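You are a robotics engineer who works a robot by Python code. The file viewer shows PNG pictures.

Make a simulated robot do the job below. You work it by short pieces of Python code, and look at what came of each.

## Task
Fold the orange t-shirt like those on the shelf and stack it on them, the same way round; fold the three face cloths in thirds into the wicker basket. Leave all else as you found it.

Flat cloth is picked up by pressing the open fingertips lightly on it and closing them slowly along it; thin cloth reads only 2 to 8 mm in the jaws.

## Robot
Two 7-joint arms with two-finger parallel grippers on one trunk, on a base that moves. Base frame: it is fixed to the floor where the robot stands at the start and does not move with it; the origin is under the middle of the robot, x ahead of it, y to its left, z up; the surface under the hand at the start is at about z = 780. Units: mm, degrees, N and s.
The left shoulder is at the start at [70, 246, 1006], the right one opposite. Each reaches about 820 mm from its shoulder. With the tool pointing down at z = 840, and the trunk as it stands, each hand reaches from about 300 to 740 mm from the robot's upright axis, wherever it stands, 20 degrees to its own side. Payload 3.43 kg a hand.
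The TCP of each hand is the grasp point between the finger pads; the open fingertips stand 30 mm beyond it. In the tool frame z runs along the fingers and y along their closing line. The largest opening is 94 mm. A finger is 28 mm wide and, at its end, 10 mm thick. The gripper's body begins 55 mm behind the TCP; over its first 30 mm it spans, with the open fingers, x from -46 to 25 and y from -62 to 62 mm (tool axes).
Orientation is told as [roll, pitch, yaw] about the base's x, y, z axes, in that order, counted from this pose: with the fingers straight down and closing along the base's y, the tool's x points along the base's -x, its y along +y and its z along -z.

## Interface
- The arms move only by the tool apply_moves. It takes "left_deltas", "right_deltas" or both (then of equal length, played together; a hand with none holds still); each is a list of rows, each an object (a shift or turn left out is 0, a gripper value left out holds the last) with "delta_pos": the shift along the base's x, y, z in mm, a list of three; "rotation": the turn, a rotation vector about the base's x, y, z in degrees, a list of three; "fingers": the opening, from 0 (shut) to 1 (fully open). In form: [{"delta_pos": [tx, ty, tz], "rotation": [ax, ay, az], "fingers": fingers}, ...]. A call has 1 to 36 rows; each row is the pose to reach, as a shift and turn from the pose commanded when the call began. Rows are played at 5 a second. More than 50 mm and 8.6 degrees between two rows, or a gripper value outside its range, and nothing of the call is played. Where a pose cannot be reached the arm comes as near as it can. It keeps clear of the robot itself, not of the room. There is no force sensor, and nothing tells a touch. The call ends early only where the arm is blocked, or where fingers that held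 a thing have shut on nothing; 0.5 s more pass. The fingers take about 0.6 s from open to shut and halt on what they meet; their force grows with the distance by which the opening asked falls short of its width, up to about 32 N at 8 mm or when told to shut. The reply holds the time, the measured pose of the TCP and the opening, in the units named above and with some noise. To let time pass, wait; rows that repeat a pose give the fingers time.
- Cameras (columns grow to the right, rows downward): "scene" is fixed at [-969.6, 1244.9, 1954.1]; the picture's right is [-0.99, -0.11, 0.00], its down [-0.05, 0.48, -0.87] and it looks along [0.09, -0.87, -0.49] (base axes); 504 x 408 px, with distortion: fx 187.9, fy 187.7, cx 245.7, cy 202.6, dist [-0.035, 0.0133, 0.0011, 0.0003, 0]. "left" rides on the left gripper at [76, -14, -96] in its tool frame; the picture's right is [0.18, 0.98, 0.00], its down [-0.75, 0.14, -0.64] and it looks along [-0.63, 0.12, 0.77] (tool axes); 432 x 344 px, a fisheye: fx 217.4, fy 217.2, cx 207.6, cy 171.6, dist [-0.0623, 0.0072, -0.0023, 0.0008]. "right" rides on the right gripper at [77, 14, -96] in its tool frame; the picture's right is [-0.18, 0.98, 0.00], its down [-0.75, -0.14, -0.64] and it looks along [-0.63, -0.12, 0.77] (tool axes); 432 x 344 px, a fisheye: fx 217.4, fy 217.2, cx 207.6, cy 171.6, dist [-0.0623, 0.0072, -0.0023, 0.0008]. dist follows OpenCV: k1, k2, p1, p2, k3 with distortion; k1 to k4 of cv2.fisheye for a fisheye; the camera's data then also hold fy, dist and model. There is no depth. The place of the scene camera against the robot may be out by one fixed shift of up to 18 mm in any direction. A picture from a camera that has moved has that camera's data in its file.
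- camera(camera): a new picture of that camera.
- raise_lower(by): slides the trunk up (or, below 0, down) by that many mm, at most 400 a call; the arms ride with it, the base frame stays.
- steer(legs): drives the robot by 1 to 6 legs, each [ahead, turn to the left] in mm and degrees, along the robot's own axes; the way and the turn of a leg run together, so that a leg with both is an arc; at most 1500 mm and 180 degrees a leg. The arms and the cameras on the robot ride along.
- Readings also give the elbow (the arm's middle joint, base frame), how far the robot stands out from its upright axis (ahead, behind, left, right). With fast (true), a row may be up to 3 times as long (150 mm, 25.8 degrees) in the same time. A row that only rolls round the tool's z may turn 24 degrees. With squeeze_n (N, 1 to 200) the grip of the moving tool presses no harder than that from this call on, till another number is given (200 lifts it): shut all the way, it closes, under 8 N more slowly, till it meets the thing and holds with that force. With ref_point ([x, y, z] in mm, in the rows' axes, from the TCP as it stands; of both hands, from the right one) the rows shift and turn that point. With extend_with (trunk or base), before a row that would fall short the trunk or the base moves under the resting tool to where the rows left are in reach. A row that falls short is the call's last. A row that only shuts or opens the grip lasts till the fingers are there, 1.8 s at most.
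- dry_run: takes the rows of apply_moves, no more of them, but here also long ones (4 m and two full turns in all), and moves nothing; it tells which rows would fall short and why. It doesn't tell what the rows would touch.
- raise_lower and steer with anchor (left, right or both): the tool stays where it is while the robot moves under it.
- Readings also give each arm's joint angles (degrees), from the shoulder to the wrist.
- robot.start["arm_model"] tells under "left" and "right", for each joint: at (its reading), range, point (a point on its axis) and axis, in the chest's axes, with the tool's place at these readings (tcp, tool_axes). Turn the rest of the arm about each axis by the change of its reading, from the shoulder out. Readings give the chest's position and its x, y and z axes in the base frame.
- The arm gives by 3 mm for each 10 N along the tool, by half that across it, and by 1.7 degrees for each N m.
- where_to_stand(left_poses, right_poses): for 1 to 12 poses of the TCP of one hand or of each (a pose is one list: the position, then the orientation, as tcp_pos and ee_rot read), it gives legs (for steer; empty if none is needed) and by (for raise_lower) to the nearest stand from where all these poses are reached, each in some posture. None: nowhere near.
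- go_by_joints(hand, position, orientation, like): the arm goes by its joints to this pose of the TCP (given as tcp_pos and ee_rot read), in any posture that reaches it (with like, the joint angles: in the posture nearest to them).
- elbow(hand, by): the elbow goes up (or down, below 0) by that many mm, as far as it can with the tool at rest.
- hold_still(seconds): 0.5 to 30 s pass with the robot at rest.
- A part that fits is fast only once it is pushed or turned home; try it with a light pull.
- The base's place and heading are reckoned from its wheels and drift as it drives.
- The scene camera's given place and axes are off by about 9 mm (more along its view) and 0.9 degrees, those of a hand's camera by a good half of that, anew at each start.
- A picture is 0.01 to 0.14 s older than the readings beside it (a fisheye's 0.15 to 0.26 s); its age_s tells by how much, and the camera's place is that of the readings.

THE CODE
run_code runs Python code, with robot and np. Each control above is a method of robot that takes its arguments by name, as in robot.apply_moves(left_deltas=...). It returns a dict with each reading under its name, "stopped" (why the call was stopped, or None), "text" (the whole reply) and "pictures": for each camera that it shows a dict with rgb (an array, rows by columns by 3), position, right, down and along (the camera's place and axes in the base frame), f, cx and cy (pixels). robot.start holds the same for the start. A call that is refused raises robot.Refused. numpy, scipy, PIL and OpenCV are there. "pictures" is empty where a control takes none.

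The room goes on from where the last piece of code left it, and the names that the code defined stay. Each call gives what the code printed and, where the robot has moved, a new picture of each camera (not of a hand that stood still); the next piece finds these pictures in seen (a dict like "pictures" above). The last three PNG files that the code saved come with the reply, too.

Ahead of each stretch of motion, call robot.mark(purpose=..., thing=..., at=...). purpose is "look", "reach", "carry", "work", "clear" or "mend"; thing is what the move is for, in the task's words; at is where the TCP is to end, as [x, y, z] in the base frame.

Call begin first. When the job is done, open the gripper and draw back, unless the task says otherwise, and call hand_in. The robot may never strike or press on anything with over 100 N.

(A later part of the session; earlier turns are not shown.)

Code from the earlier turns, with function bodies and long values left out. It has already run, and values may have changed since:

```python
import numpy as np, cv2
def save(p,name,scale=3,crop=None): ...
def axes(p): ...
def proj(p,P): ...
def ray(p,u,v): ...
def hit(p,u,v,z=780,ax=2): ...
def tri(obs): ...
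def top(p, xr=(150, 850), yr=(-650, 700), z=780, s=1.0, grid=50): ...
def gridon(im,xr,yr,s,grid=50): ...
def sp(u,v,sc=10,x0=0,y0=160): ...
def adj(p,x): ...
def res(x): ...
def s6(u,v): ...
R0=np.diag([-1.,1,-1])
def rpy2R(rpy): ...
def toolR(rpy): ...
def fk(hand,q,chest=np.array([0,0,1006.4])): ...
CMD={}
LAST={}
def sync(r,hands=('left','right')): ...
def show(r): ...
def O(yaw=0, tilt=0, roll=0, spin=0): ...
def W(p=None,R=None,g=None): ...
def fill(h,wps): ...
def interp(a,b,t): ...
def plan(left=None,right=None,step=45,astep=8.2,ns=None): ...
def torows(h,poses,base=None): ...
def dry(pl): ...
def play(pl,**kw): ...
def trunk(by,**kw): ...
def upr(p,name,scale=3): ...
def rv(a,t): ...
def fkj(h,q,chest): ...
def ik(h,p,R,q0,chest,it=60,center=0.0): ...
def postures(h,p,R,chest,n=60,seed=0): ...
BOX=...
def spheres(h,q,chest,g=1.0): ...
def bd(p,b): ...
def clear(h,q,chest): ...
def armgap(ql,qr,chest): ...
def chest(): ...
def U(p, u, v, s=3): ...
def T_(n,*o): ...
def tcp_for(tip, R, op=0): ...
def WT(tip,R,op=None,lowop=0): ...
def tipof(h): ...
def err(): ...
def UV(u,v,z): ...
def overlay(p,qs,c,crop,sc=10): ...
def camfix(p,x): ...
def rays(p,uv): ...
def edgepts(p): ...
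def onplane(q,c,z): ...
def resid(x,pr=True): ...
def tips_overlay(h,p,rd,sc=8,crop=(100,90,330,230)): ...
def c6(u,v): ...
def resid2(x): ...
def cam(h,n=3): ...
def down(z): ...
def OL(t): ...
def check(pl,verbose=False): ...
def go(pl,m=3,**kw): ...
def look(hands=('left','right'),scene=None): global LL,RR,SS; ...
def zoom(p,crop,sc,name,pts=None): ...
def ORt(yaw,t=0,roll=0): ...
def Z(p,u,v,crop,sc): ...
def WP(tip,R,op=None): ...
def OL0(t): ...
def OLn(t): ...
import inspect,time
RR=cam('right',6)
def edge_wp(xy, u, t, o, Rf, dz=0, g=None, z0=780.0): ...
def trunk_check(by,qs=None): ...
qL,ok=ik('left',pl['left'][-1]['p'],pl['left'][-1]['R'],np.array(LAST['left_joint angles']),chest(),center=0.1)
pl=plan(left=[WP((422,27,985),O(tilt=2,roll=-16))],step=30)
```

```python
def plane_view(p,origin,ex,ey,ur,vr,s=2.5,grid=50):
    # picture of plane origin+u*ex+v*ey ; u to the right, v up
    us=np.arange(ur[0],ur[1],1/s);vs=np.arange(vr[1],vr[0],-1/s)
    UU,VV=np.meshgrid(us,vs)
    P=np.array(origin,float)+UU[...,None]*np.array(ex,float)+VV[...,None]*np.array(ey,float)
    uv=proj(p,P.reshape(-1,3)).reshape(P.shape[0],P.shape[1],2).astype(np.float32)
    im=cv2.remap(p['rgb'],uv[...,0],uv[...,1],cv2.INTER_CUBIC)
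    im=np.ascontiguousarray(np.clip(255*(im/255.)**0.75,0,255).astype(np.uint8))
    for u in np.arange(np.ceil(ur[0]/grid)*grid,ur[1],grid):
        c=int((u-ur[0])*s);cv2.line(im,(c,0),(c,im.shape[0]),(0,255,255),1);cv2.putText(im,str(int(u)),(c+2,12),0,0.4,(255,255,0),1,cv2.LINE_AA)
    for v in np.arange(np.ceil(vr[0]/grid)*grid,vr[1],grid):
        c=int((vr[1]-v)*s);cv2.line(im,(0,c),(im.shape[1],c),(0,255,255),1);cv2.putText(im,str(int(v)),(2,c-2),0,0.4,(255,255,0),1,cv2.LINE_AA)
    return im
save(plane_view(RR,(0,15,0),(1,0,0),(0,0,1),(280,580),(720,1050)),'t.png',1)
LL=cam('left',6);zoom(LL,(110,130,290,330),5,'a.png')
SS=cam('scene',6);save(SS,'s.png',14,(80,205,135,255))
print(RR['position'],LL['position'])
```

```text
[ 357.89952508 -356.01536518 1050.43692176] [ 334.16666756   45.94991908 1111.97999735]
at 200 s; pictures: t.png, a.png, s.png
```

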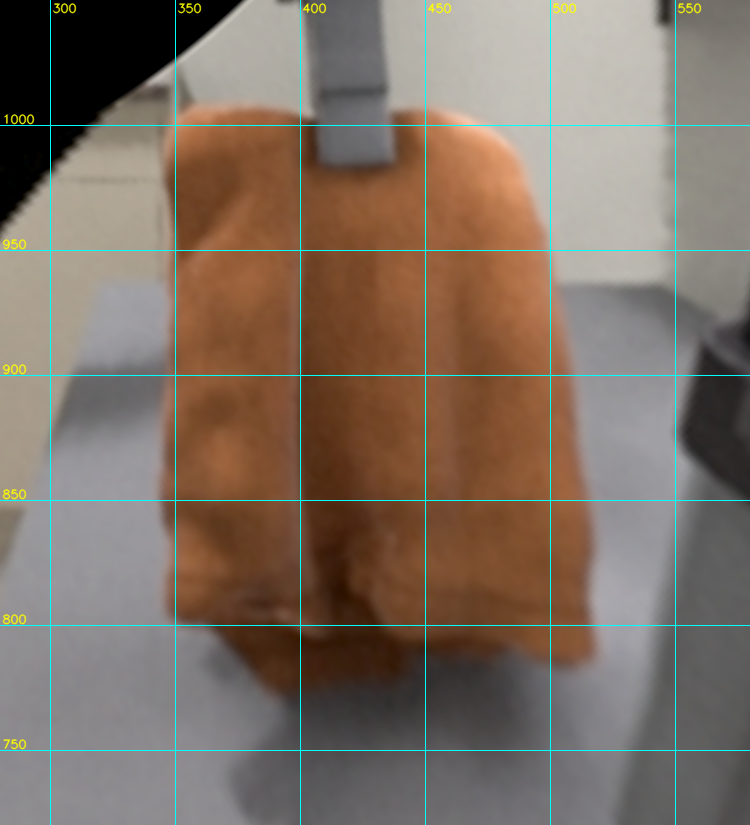

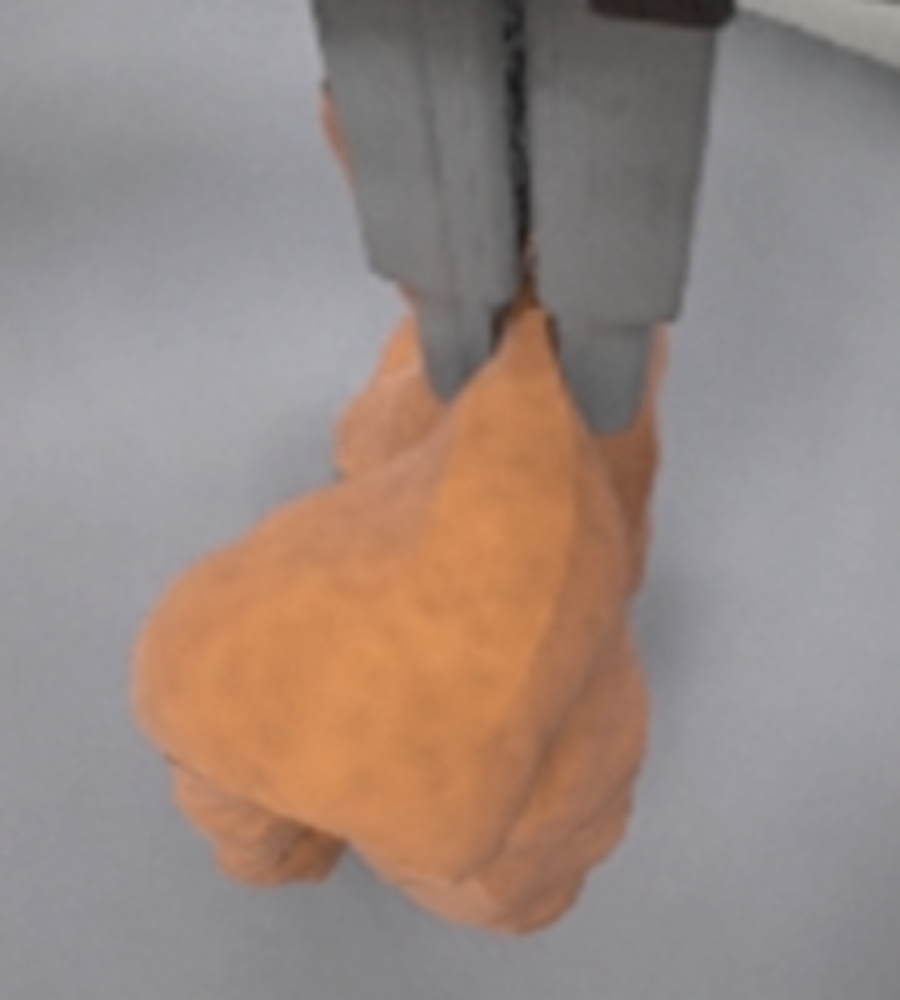

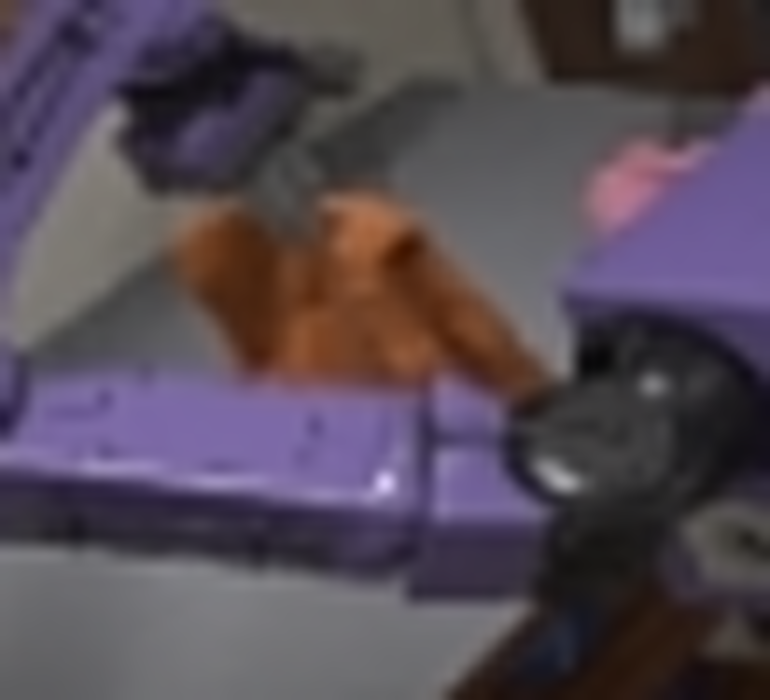

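```python
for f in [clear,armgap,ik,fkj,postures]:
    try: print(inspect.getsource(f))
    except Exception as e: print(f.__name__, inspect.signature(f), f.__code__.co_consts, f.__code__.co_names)
print([ (j['range']) for j in robot.start['arm_model']['left']['joints']] if 'joints' in robot.start['arm_model']['left'] else robot.start['arm_model']['left'].keys())
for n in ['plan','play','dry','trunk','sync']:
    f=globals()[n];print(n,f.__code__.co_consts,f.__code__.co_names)
```

```text
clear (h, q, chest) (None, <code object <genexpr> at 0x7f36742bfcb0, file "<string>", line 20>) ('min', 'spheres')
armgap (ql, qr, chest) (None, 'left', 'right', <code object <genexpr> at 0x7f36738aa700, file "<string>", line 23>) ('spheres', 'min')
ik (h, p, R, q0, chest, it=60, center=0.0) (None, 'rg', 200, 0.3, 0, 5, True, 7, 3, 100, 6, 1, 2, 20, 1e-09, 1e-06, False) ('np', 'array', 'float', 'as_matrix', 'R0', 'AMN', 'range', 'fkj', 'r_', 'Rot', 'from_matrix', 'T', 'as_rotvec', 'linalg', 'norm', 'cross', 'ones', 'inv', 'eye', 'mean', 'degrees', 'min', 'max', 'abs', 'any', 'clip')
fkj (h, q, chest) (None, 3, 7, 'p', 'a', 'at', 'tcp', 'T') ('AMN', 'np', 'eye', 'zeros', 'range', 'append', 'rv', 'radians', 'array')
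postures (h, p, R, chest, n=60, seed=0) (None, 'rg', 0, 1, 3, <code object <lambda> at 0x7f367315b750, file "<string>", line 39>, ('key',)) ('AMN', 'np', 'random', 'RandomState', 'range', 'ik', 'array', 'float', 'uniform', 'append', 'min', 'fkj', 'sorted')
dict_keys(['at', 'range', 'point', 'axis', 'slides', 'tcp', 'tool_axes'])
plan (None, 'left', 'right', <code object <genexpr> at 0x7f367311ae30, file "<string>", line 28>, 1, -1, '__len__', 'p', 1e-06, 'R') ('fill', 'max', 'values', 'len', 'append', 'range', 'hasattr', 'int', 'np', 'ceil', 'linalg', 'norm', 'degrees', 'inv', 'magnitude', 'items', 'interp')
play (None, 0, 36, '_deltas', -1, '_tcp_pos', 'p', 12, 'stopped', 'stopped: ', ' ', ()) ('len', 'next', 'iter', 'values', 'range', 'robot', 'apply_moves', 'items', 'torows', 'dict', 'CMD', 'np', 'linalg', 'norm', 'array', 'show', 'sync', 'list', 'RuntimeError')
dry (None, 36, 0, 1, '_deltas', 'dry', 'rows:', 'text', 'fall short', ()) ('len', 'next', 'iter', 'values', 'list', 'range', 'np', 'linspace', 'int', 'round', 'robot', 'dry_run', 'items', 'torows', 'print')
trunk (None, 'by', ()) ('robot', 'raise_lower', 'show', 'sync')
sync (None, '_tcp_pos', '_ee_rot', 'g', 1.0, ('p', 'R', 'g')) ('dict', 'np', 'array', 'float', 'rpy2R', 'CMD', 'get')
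at 200 s; pictures: none, as the robot has not moved
```

```python
print(robot.start['arm_model']['left']['range'])
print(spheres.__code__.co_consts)
for s in spheres('left',np.array(LAST['left_joint angles']),chest()): print(s)
```

```text
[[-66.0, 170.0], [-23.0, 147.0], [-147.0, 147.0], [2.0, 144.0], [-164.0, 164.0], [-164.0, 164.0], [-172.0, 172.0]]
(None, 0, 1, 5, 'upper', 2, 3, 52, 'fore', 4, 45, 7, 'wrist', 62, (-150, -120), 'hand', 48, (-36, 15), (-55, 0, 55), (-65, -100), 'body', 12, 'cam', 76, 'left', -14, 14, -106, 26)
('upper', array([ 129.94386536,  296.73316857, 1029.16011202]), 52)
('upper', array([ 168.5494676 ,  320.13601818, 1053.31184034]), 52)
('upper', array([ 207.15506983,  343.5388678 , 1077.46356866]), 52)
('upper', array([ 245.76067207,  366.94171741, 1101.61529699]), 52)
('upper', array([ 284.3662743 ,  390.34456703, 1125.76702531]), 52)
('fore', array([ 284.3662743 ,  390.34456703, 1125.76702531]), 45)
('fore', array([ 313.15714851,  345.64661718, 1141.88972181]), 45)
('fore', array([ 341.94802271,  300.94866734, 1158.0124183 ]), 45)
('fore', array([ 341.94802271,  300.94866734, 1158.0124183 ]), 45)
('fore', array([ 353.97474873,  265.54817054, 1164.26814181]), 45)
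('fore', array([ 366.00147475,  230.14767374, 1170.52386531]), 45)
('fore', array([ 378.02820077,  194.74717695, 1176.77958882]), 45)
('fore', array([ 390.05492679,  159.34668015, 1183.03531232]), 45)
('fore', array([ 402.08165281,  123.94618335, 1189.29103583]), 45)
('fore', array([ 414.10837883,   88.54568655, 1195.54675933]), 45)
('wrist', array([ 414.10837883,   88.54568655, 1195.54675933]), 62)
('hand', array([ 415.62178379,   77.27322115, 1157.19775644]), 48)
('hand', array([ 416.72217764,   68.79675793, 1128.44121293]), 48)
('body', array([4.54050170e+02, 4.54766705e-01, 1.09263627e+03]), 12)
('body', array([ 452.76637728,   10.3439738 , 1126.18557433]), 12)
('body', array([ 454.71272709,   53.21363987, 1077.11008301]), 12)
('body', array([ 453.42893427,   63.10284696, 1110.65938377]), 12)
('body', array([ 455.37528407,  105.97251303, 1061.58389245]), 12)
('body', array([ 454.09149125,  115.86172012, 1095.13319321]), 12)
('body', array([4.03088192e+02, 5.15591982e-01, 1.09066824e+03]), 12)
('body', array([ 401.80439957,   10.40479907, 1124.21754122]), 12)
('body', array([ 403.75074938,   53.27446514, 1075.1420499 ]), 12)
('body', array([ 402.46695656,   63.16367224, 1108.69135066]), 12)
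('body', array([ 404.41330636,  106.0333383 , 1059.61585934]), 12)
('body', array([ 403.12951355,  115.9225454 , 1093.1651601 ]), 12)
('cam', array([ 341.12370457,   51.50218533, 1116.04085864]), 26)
at 200 s; pictures: none, as the robot has not moved
```

```python
print(trunk_check(265))
robot.mark(purpose='carry',thing='orange t-shirt',at=[421,35,1278])
trunk(265)
look(('left','right'),scene=(20,150,170,270))
save(plane_view(RR,(0,15,0),(1,0,0),(0,0,1),(280,580),(985,1315)),'t.png',1)
```

```text
left (64, 'wrist', 'shelf2', 246)
right (37, 'body', 'shelf1', 57)
37
t 203.4 stopped None chest [0.1, -0.1, 1255.9] base [-0.6, -2.3, 0.0]
  left [420.7, 34.5, 1276.5] [-16.4, -2.1, -0.1] open 7.0 q [122.0, 35.5, 88.4, 104.8, -26.1, -100.2, 101.9] el [285.0, 390.0, 1389.0]
  right [430.6, -310.9, 1226.0] [18.3, -8.1, 25.0] open 80.2 q [151.8, 73.6, 45.4, 108.9, -17.9, -109.9, 41.4] el [136.0, -518.0, 1336.0]
at 203 s; pictures: scene, right, left, h.png, s.png, t.png
```

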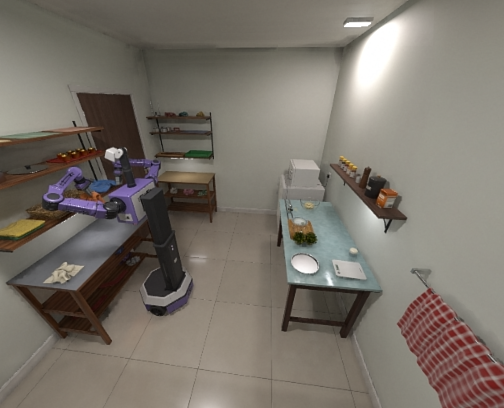

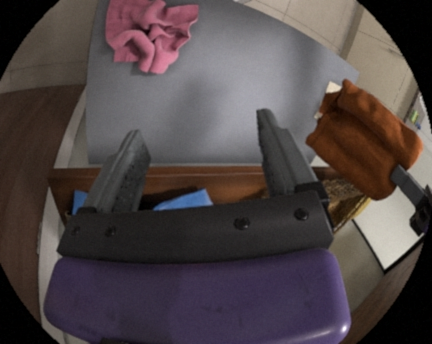

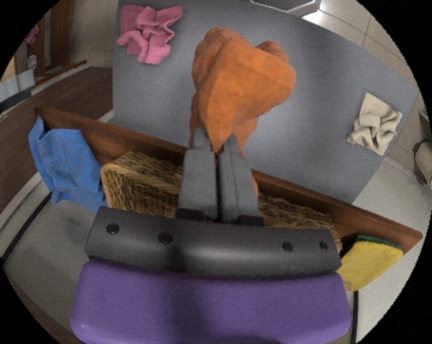

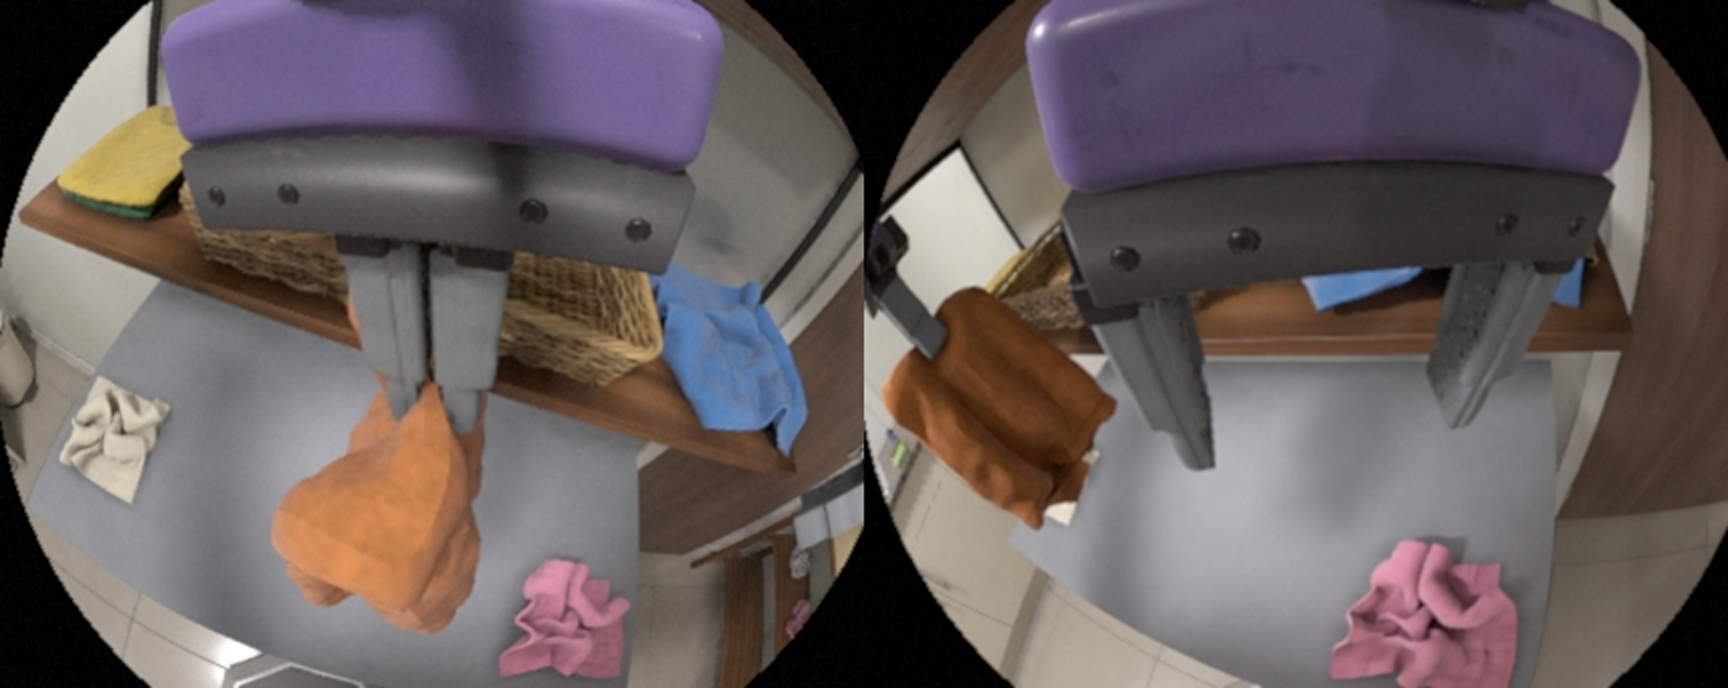

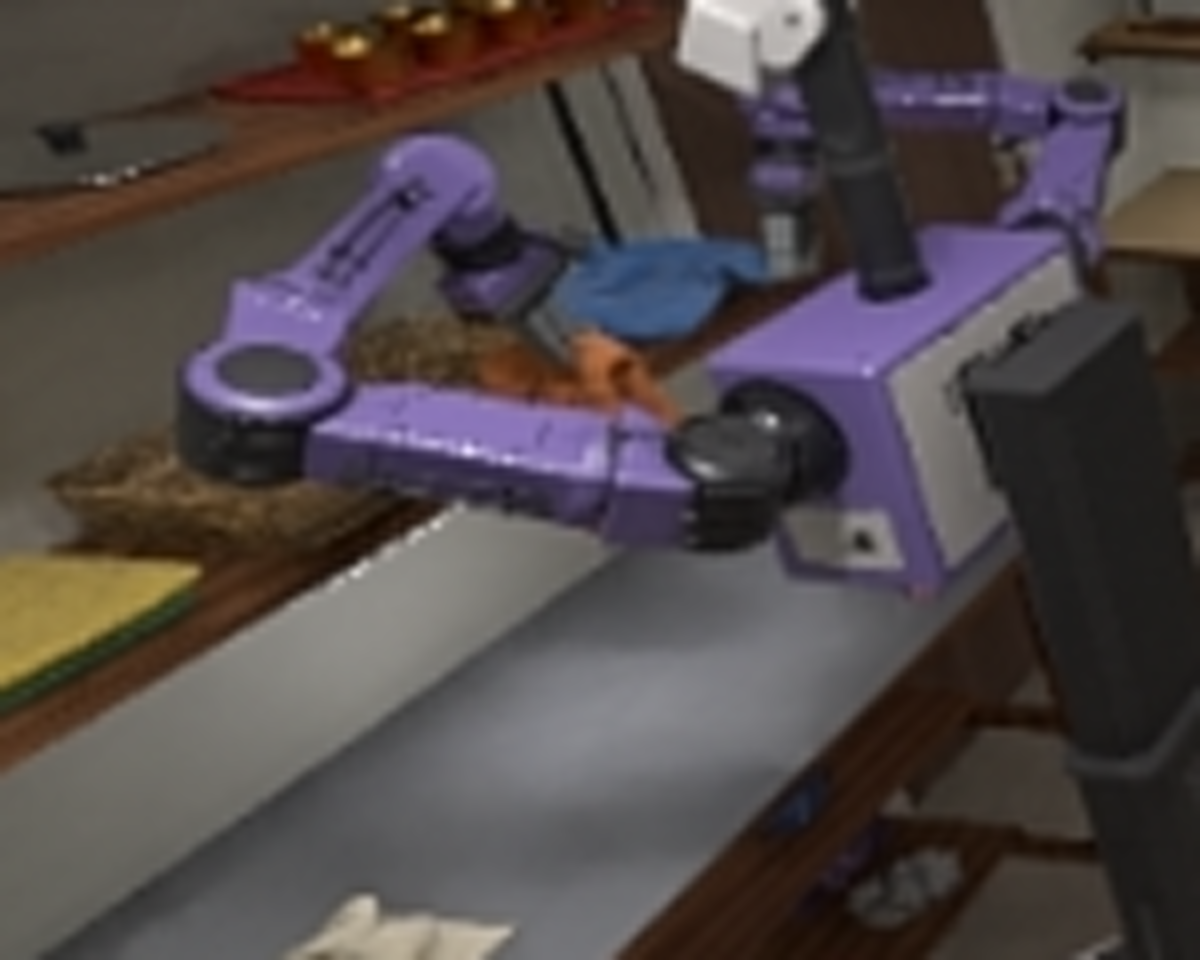

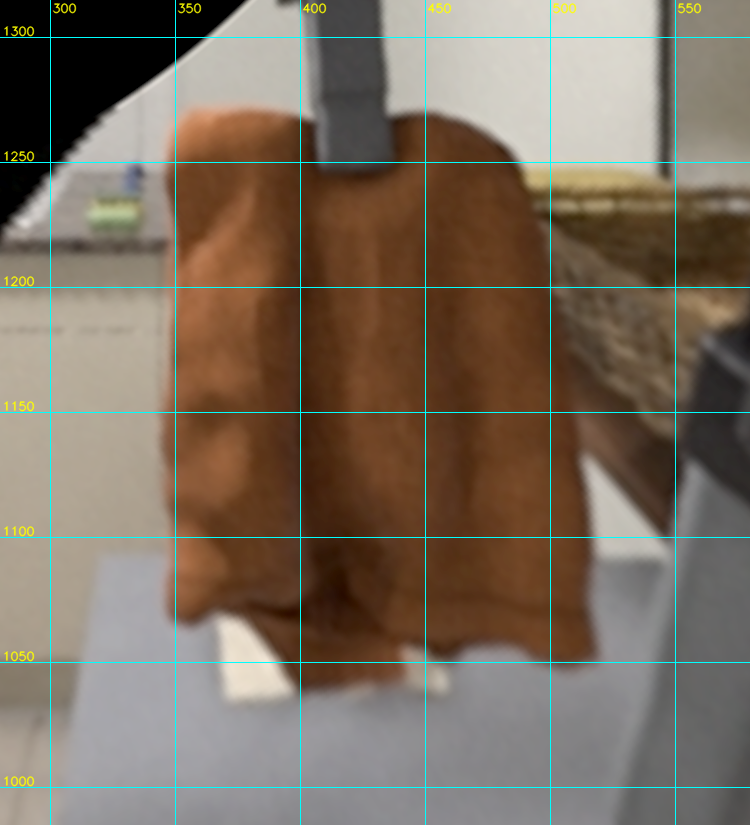

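```python
ws=[WP((432,150,1305),O(tilt=12,spin=-35)),WP((465,300,1362),O(tilt=38,spin=-75)),WP((510,402,1385),O(tilt=62,spin=-90))]
pl=plan(left=ws,step=36,astep=7)
print(len(pl['left']),check(pl));dry(pl)
ws2=ws+[WP((600,402,1385),O(tilt=78,spin=-90)),WP((730,402,1370),O(tilt=88,spin=-90)),WP((660,402,1270),O(tilt=70,spin=-90)),WP((582,402,1185),O(tilt=70,spin=-90))]
pl2=plan(left=ws2,step=45,astep=8)
print(len(pl2['left']),check(pl2));dry(pl2)
```

```text
left min clear (59, 'body', 'shelf2', 7) end q [127.  90.  97. 118. -73. -88. -35.] elbow [  92.  536. 1277.]
arm gap (265, 'body', 'body', 0)
18 59
dry 18 rows: every row is in reach
left min clear (-11, 'body', 'shelf2', 18) end q [ 108.   97.   74.  125. -130.  -42.  -24.] elbow [  68.  537. 1247.]
arm gap (265, 'body', 'body', 0)
27 -11
dry 27 rows: every row is in reach
at 203 s; pictures: scene
```

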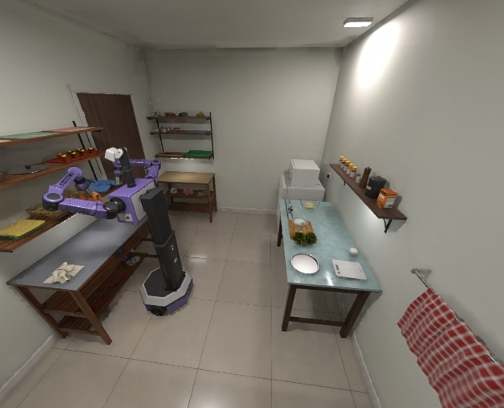

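```python
L_before=LL
robot.mark(purpose='carry',thing='orange t-shirt',at=[484,402,1399])
go(pl,m=20)
look(('left','right'),scene=(0,130,150,260))
zoom(LL,(0,0,432,344),3,'a.png')
```

```text
left min clear (59, 'body', 'shelf2', 7) end q [127.  90.  97. 118. -73. -88. -35.] elbow [  92.  536. 1277.]
arm gap (265, 'body', 'body', 0)
dry 18 rows: every row is in reach
t 207.7 stopped None chest [0.2, 0.0, 1254.9] base [-0.6, -2.3, 0.0]
  left [483.9, 402.1, 1400.0] [62.0, 0.0, -90.1] open 6.2 q [100.6, 89.6, 123.1, 118.1, -73.3, -88.0, -34.6] el [93.0, 536.0, 1276.0]
  right [430.9, -310.7, 1227.1] [18.3, -8.1, 25.0] open 80.2 q [152.0, 73.4, 45.5, 108.7, -17.5, -110.1, 41.5] el [137.0, -518.0, 1336.0]
  ["left joints allow a turn about the tool's z of: [130.0, -200.0]"]
left meas-cmd [0.4 0.1 0.9] tip [ 510.4  402.1 1385.9] open 6.2
right meas-cmd [0.3 0.2 1.1] tip [ 430.6 -300.5 1198.9] open 80.2
at 211 s; pictures: scene, left, h.png, s.png, a.png
```

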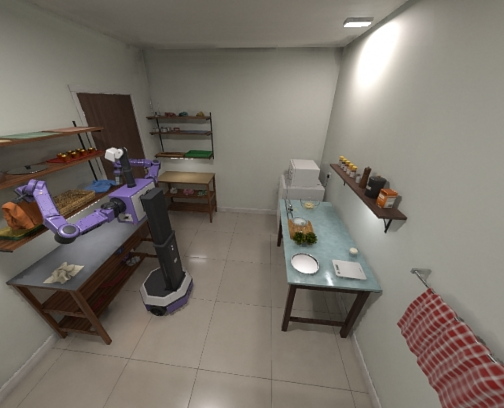

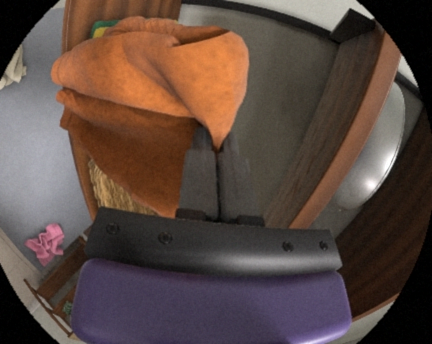

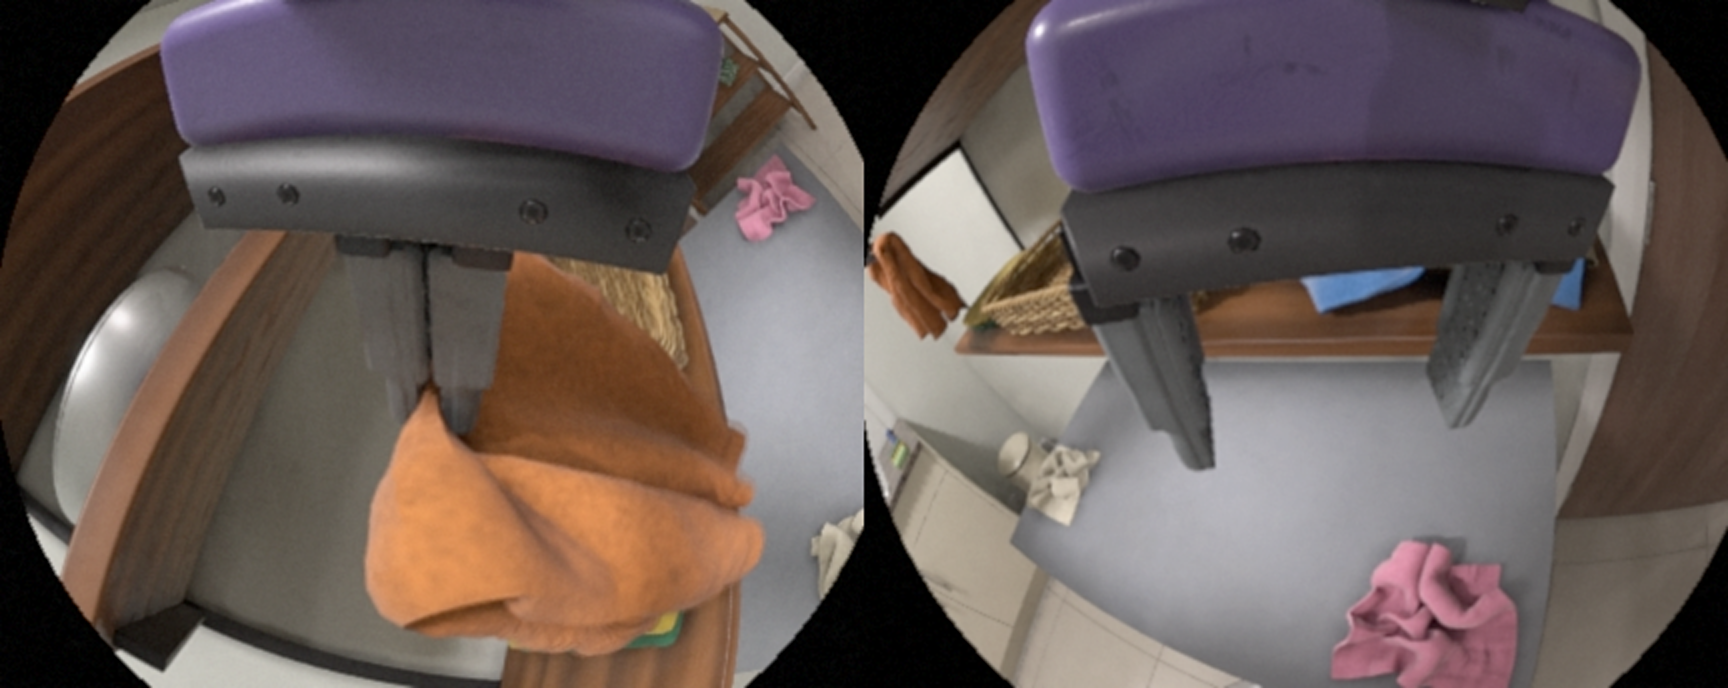

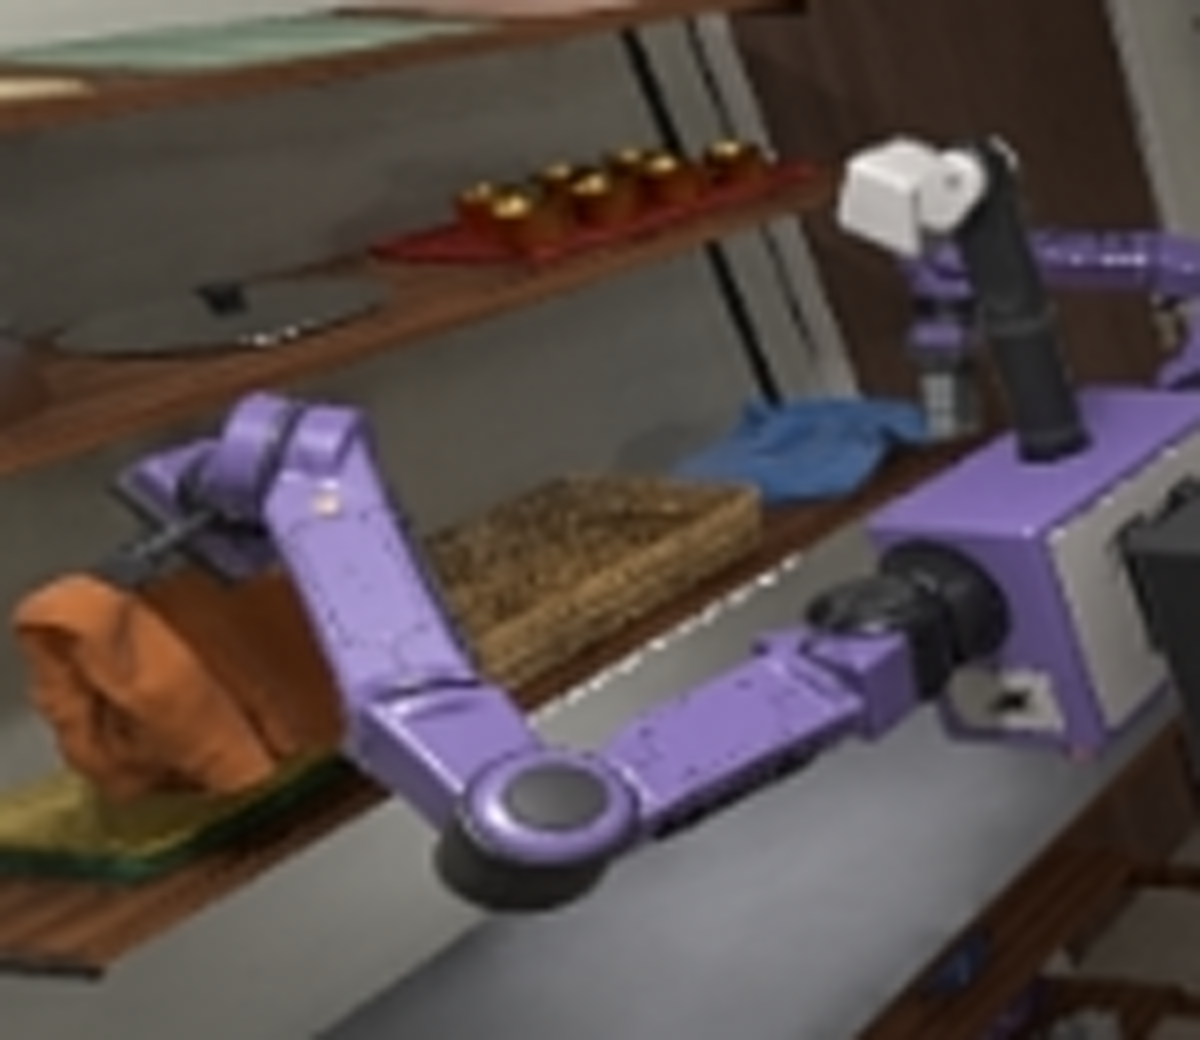

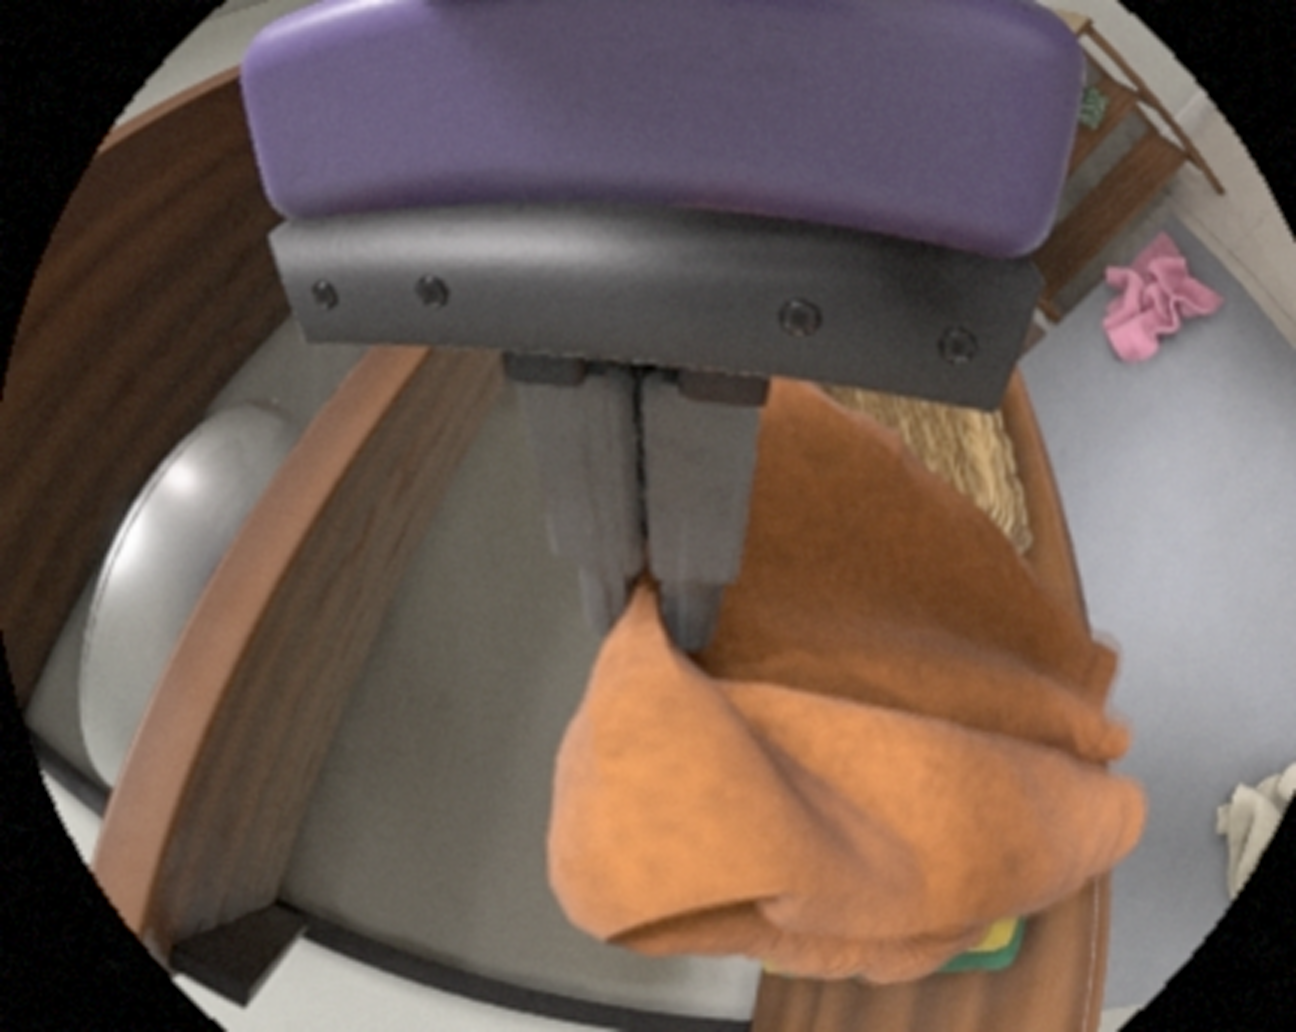

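```python
print('cam',LL['position'])
for nm,pts,x in [('front low',[(432,350),(322,500),(240,680),(165,860)],537),('front top',[(370,348),(280,470),(170,650),(105,840)],537),('back',[(495,400),(420,545),(335,735),(283,890)],812)]:
    print(nm,[hit(*U(LL,u,v,3),x,0).round() for u,v in pts])
RR=cam('right',8);SS=cam('scene',8)
a=plane_view(RR,(0,400,0),(1,0,0),(0,0,1),(400,820),(1100,1500),s=2)
b=plane_view(SS,(0,470,0),(1,0,0),(0,0,1),(400,820),(1100,1500),s=2)
save(np.hstack([a,b]),'t.png',1)
```

```text
cam [ 386.70593124  485.72133236 1432.17257722]
front low [array([ 537.,  337., 1473.]), array([ 537.,  404., 1475.]), array([ 537.,  458., 1472.]), array([ 537.,  508., 1474.])]
front top [array([ 537.,  349., 1491.]), array([ 537.,  402., 1491.]), array([ 537.,  461., 1492.]), array([ 537.,  513., 1490.])]
back [array([ 812.,   88., 1472.]), array([ 812.,  252., 1470.]), array([ 812.,  409., 1470.]), array([ 812.,  524., 1469.])]
at 211 s; pictures: t.png
```

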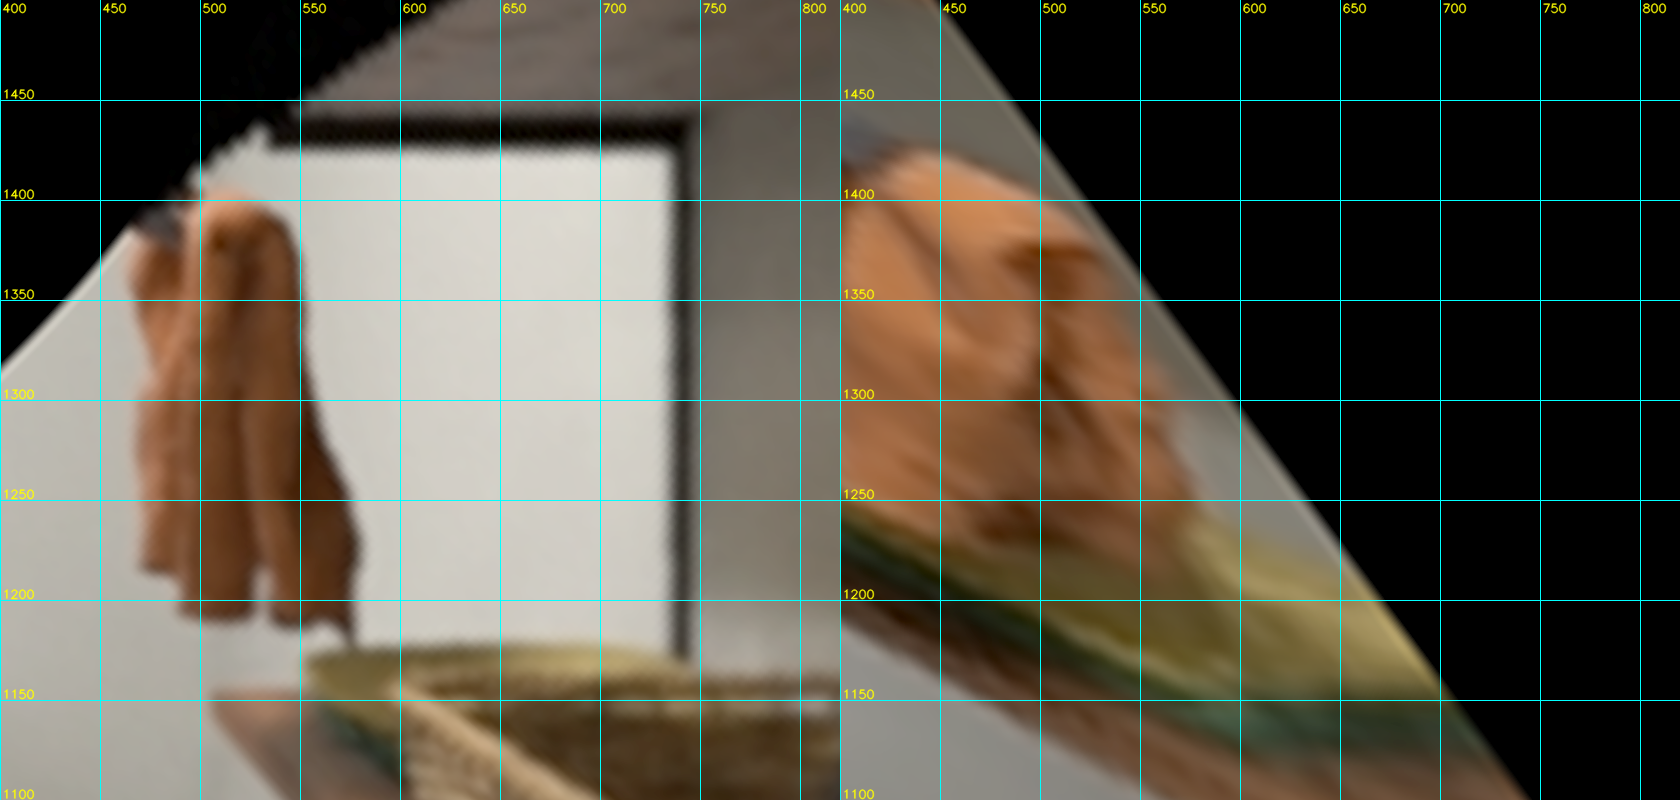

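```python
BOX['shelf2']=((535,-450,1468),(830,560,1495));BOX['brk2']=((545,518,1440),(830,545,1470));BOX['stack']=((558,300,1129),(778,488,1164))
# width of the gripper body as its own camera sees it
T=CMD['left']['R'].as_matrix()@R0;P0=np.array(LAST['left_tcp_pos'])
for u,v in [(243,70),(1085,45),(270,232),(1035,268),(305,342),(998,408)]:
    X=hit(*U(LL,u,v,3),0,2);d=T.T@(X-LL['position']);c=T.T@(LL['position']-P0)
    if d[0]>0:d=-d
    print((c+d*(25-c[0])/d[0]).round())
ws=[WP((548,402,1390),O(tilt=80,spin=-90)),WP((600,402,1388),O(tilt=91,spin=-90)),WP((762,402,1382),O(tilt=92,spin=-90))]
pl=plan(left=ws,step=30,astep=7)
print(len(pl['left']),check(pl));dry(pl)
```

```text
[  25.   45. -100.]
[  25.  -43. -102.]
[ 25.  47. -76.]
[ 25. -43. -77.]
[ 25.  47. -57.]
[ 25. -44. -58.]
left min clear (16, 'body', 'shelf2', 5) end q [ 104.   62.   91.   82. -141.  -27.  -24.] elbow [ 228.  488. 1294.]
arm gap (549, 'upper', 'upper', 10)
11 16
dry 11 rows: every row is in reach
at 211 s; pictures: scene
```

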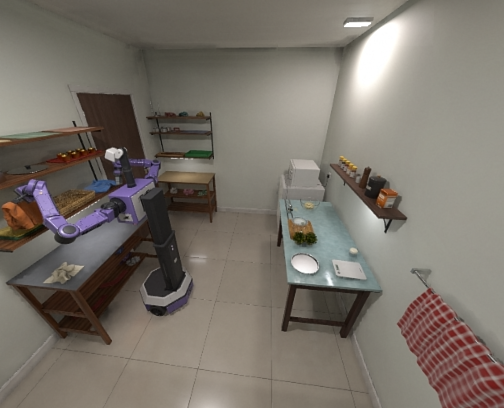

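```python
robot.mark(purpose='carry',thing='orange t-shirt',at=[732,402,1381])
go(pl,m=10)
LL=cam('left',4);RR=cam('right',8)
save(plane_view(RR,(0,400,0),(1,0,0),(0,0,1),(500,900),(1100,1500),s=2),'t.png',1)
zoom(LL,(0,0,432,344),3,'a.png')
```

```text
left min clear (16, 'body', 'shelf2', 5) end q [ 104.   62.   91.   82. -141.  -27.  -24.] elbow [ 228.  488. 1294.]
arm gap (549, 'upper', 'upper', 10)
dry 11 rows: every row is in reach
t 214.2 stopped None chest [-0.1, 0.2, 1257.3] base [-0.6, -2.3, 0.0]
  left [731.9, 402.4, 1382.0] [91.8, 0.0, -90.2] open 6.2 q [91.9, 61.2, 106.7, 81.8, -136.6, -30.0, -33.5] el [234.0, 486.0, 1272.0]
  right [430.5, -310.5, 1227.2] [18.3, -8.1, 25.0] open 80.2 q [151.8, 73.6, 45.4, 108.9, -18.0, -109.8, 41.3] el [137.0, -518.0, 1337.0]
  ["left joints allow a turn about the tool's z of: [190.0, -220.0]"]
left meas-cmd [-0.1  0.4  1. ] tip [ 761.9  402.3 1382.9] open 6.2
right meas-cmd [-0.1  0.4  1.2] tip [ 430.2 -300.3 1199. ] open 80.2
at 216 s; pictures: scene, left, t.png, a.png
```

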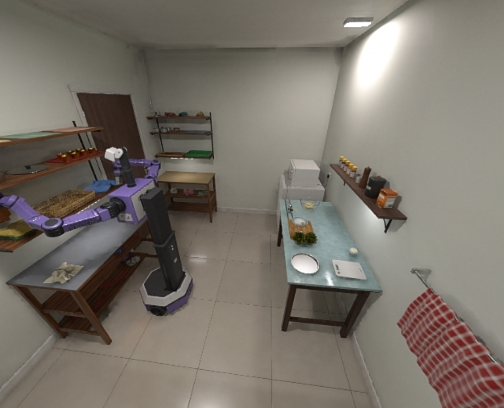

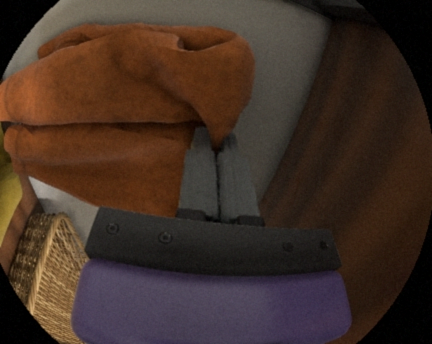

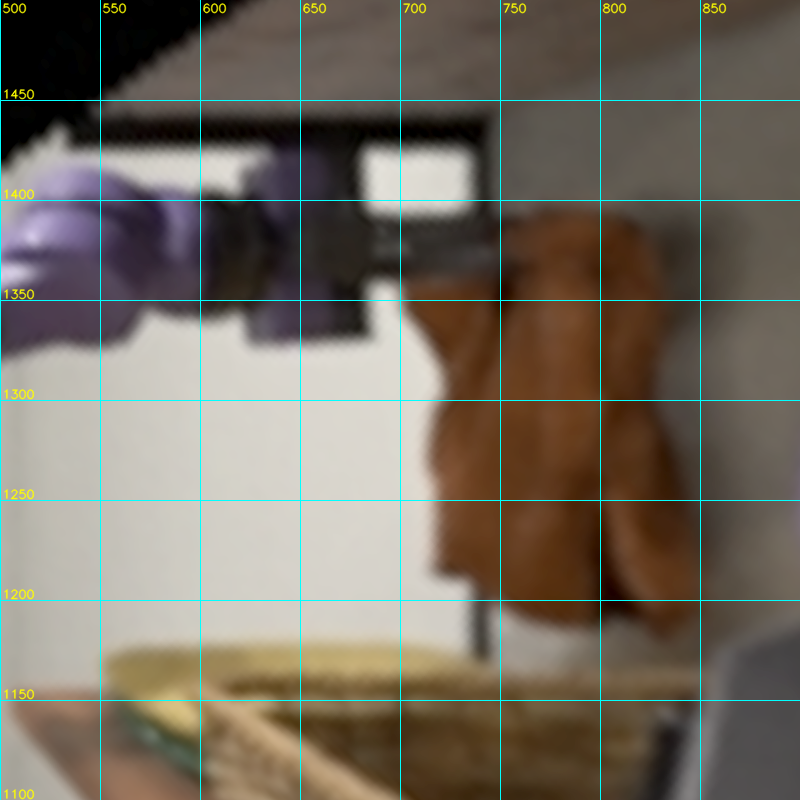

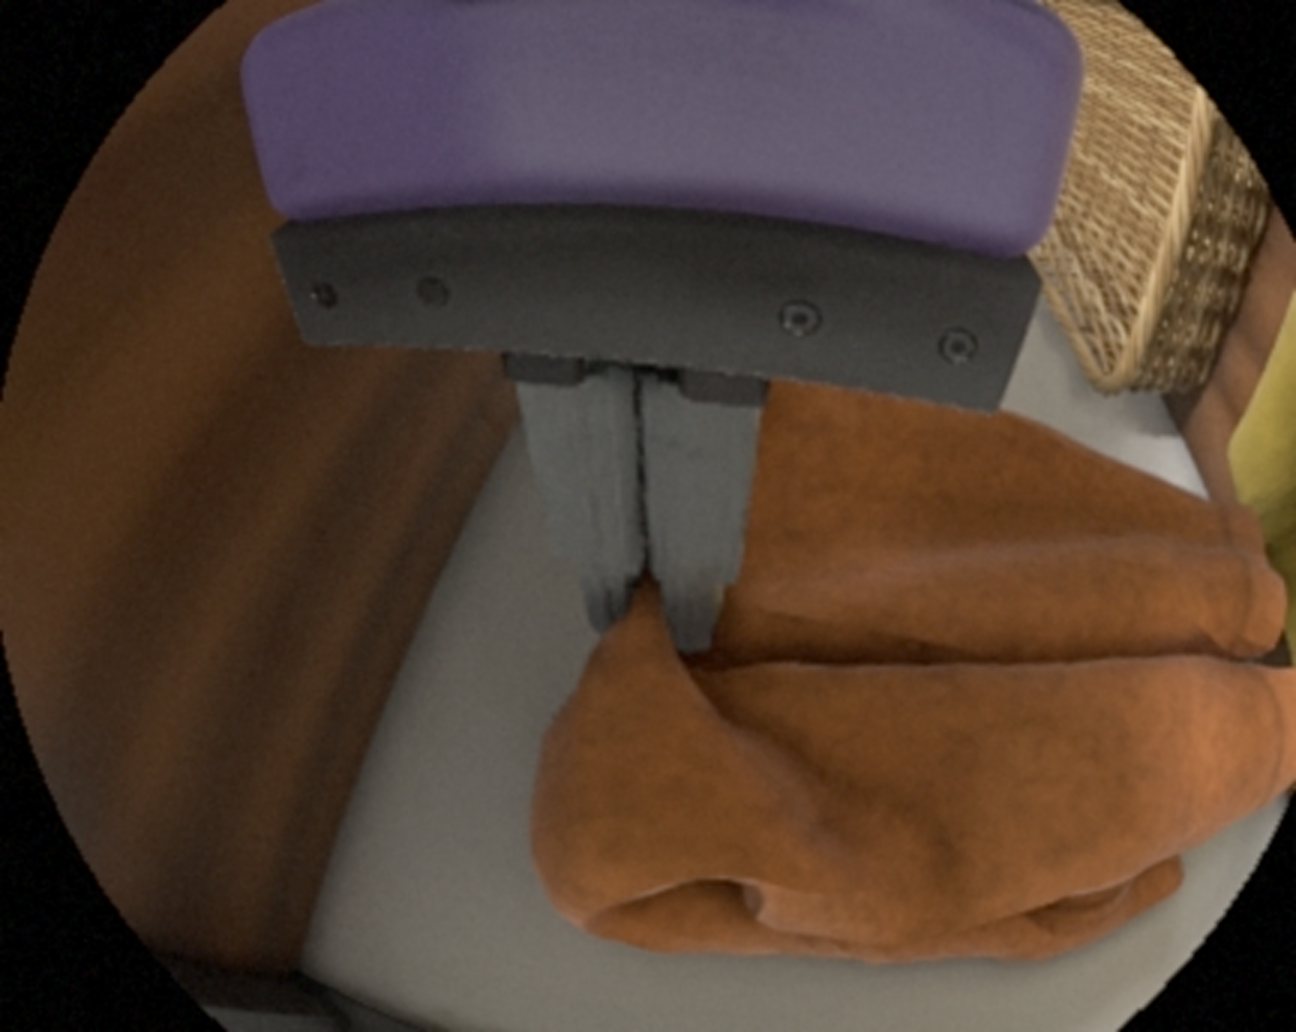

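```python
ws=[WP((760,402,1357),O(tilt=90,spin=-90)),WP((738,402,1330),O(tilt=86,spin=-90)),WP((680,402,1274),O(tilt=78,spin=-90))]
pl=plan(left=ws,step=18,astep=5)
robot.mark(purpose='carry',thing='orange t-shirt',at=[548,402,1195])
go(pl,m=10)
LL=cam('left',4);RR=cam('right',8)
save(plane_view(RR,(0,400,0),(1,0,0),(0,0,1),(500,900),(1100,1400),s=2),'t.png',1)
zoom(LL,(0,0,432,344),3,'a.png')
```

```text
left min clear (33, 'body', 'shelf2', 0) end q [  98.   78.   91.  105. -129.  -39.  -26.] elbow [ 156.  524. 1270.]
arm gap (549, 'upper', 'upper', 0)
dry 9 rows: every row is in reach
t 218.7 stopped None chest [0.3, 0.0, 1257.3] base [-0.6, -2.3, 0.0]
  left [651.3, 402.1, 1281.6] [78.1, -0.2, -89.9] open 6.2 q [89.0, 78.2, 101.2, 104.8, -128.5, -40.0, -27.7] el [158.0, 524.0, 1262.0]
  right [430.9, -310.7, 1227.1] [18.3, -8.1, 25.0] open 80.2 q [151.8, 73.6, 45.4, 108.9, -17.9, -109.8, 41.3] el [137.0, -518.0, 1338.0]
  ["left joints allow a turn about the tool's z of: [150.0, -210.0]"]
left meas-cmd [0.6 0.1 1.4] tip [ 680.7  402.1 1275.4] open 6.2
right meas-cmd [0.3 0.2 1.1] tip [ 430.6 -300.5 1198.9] open 80.2
at 219 s; pictures: scene, left, t.png, a.png
```

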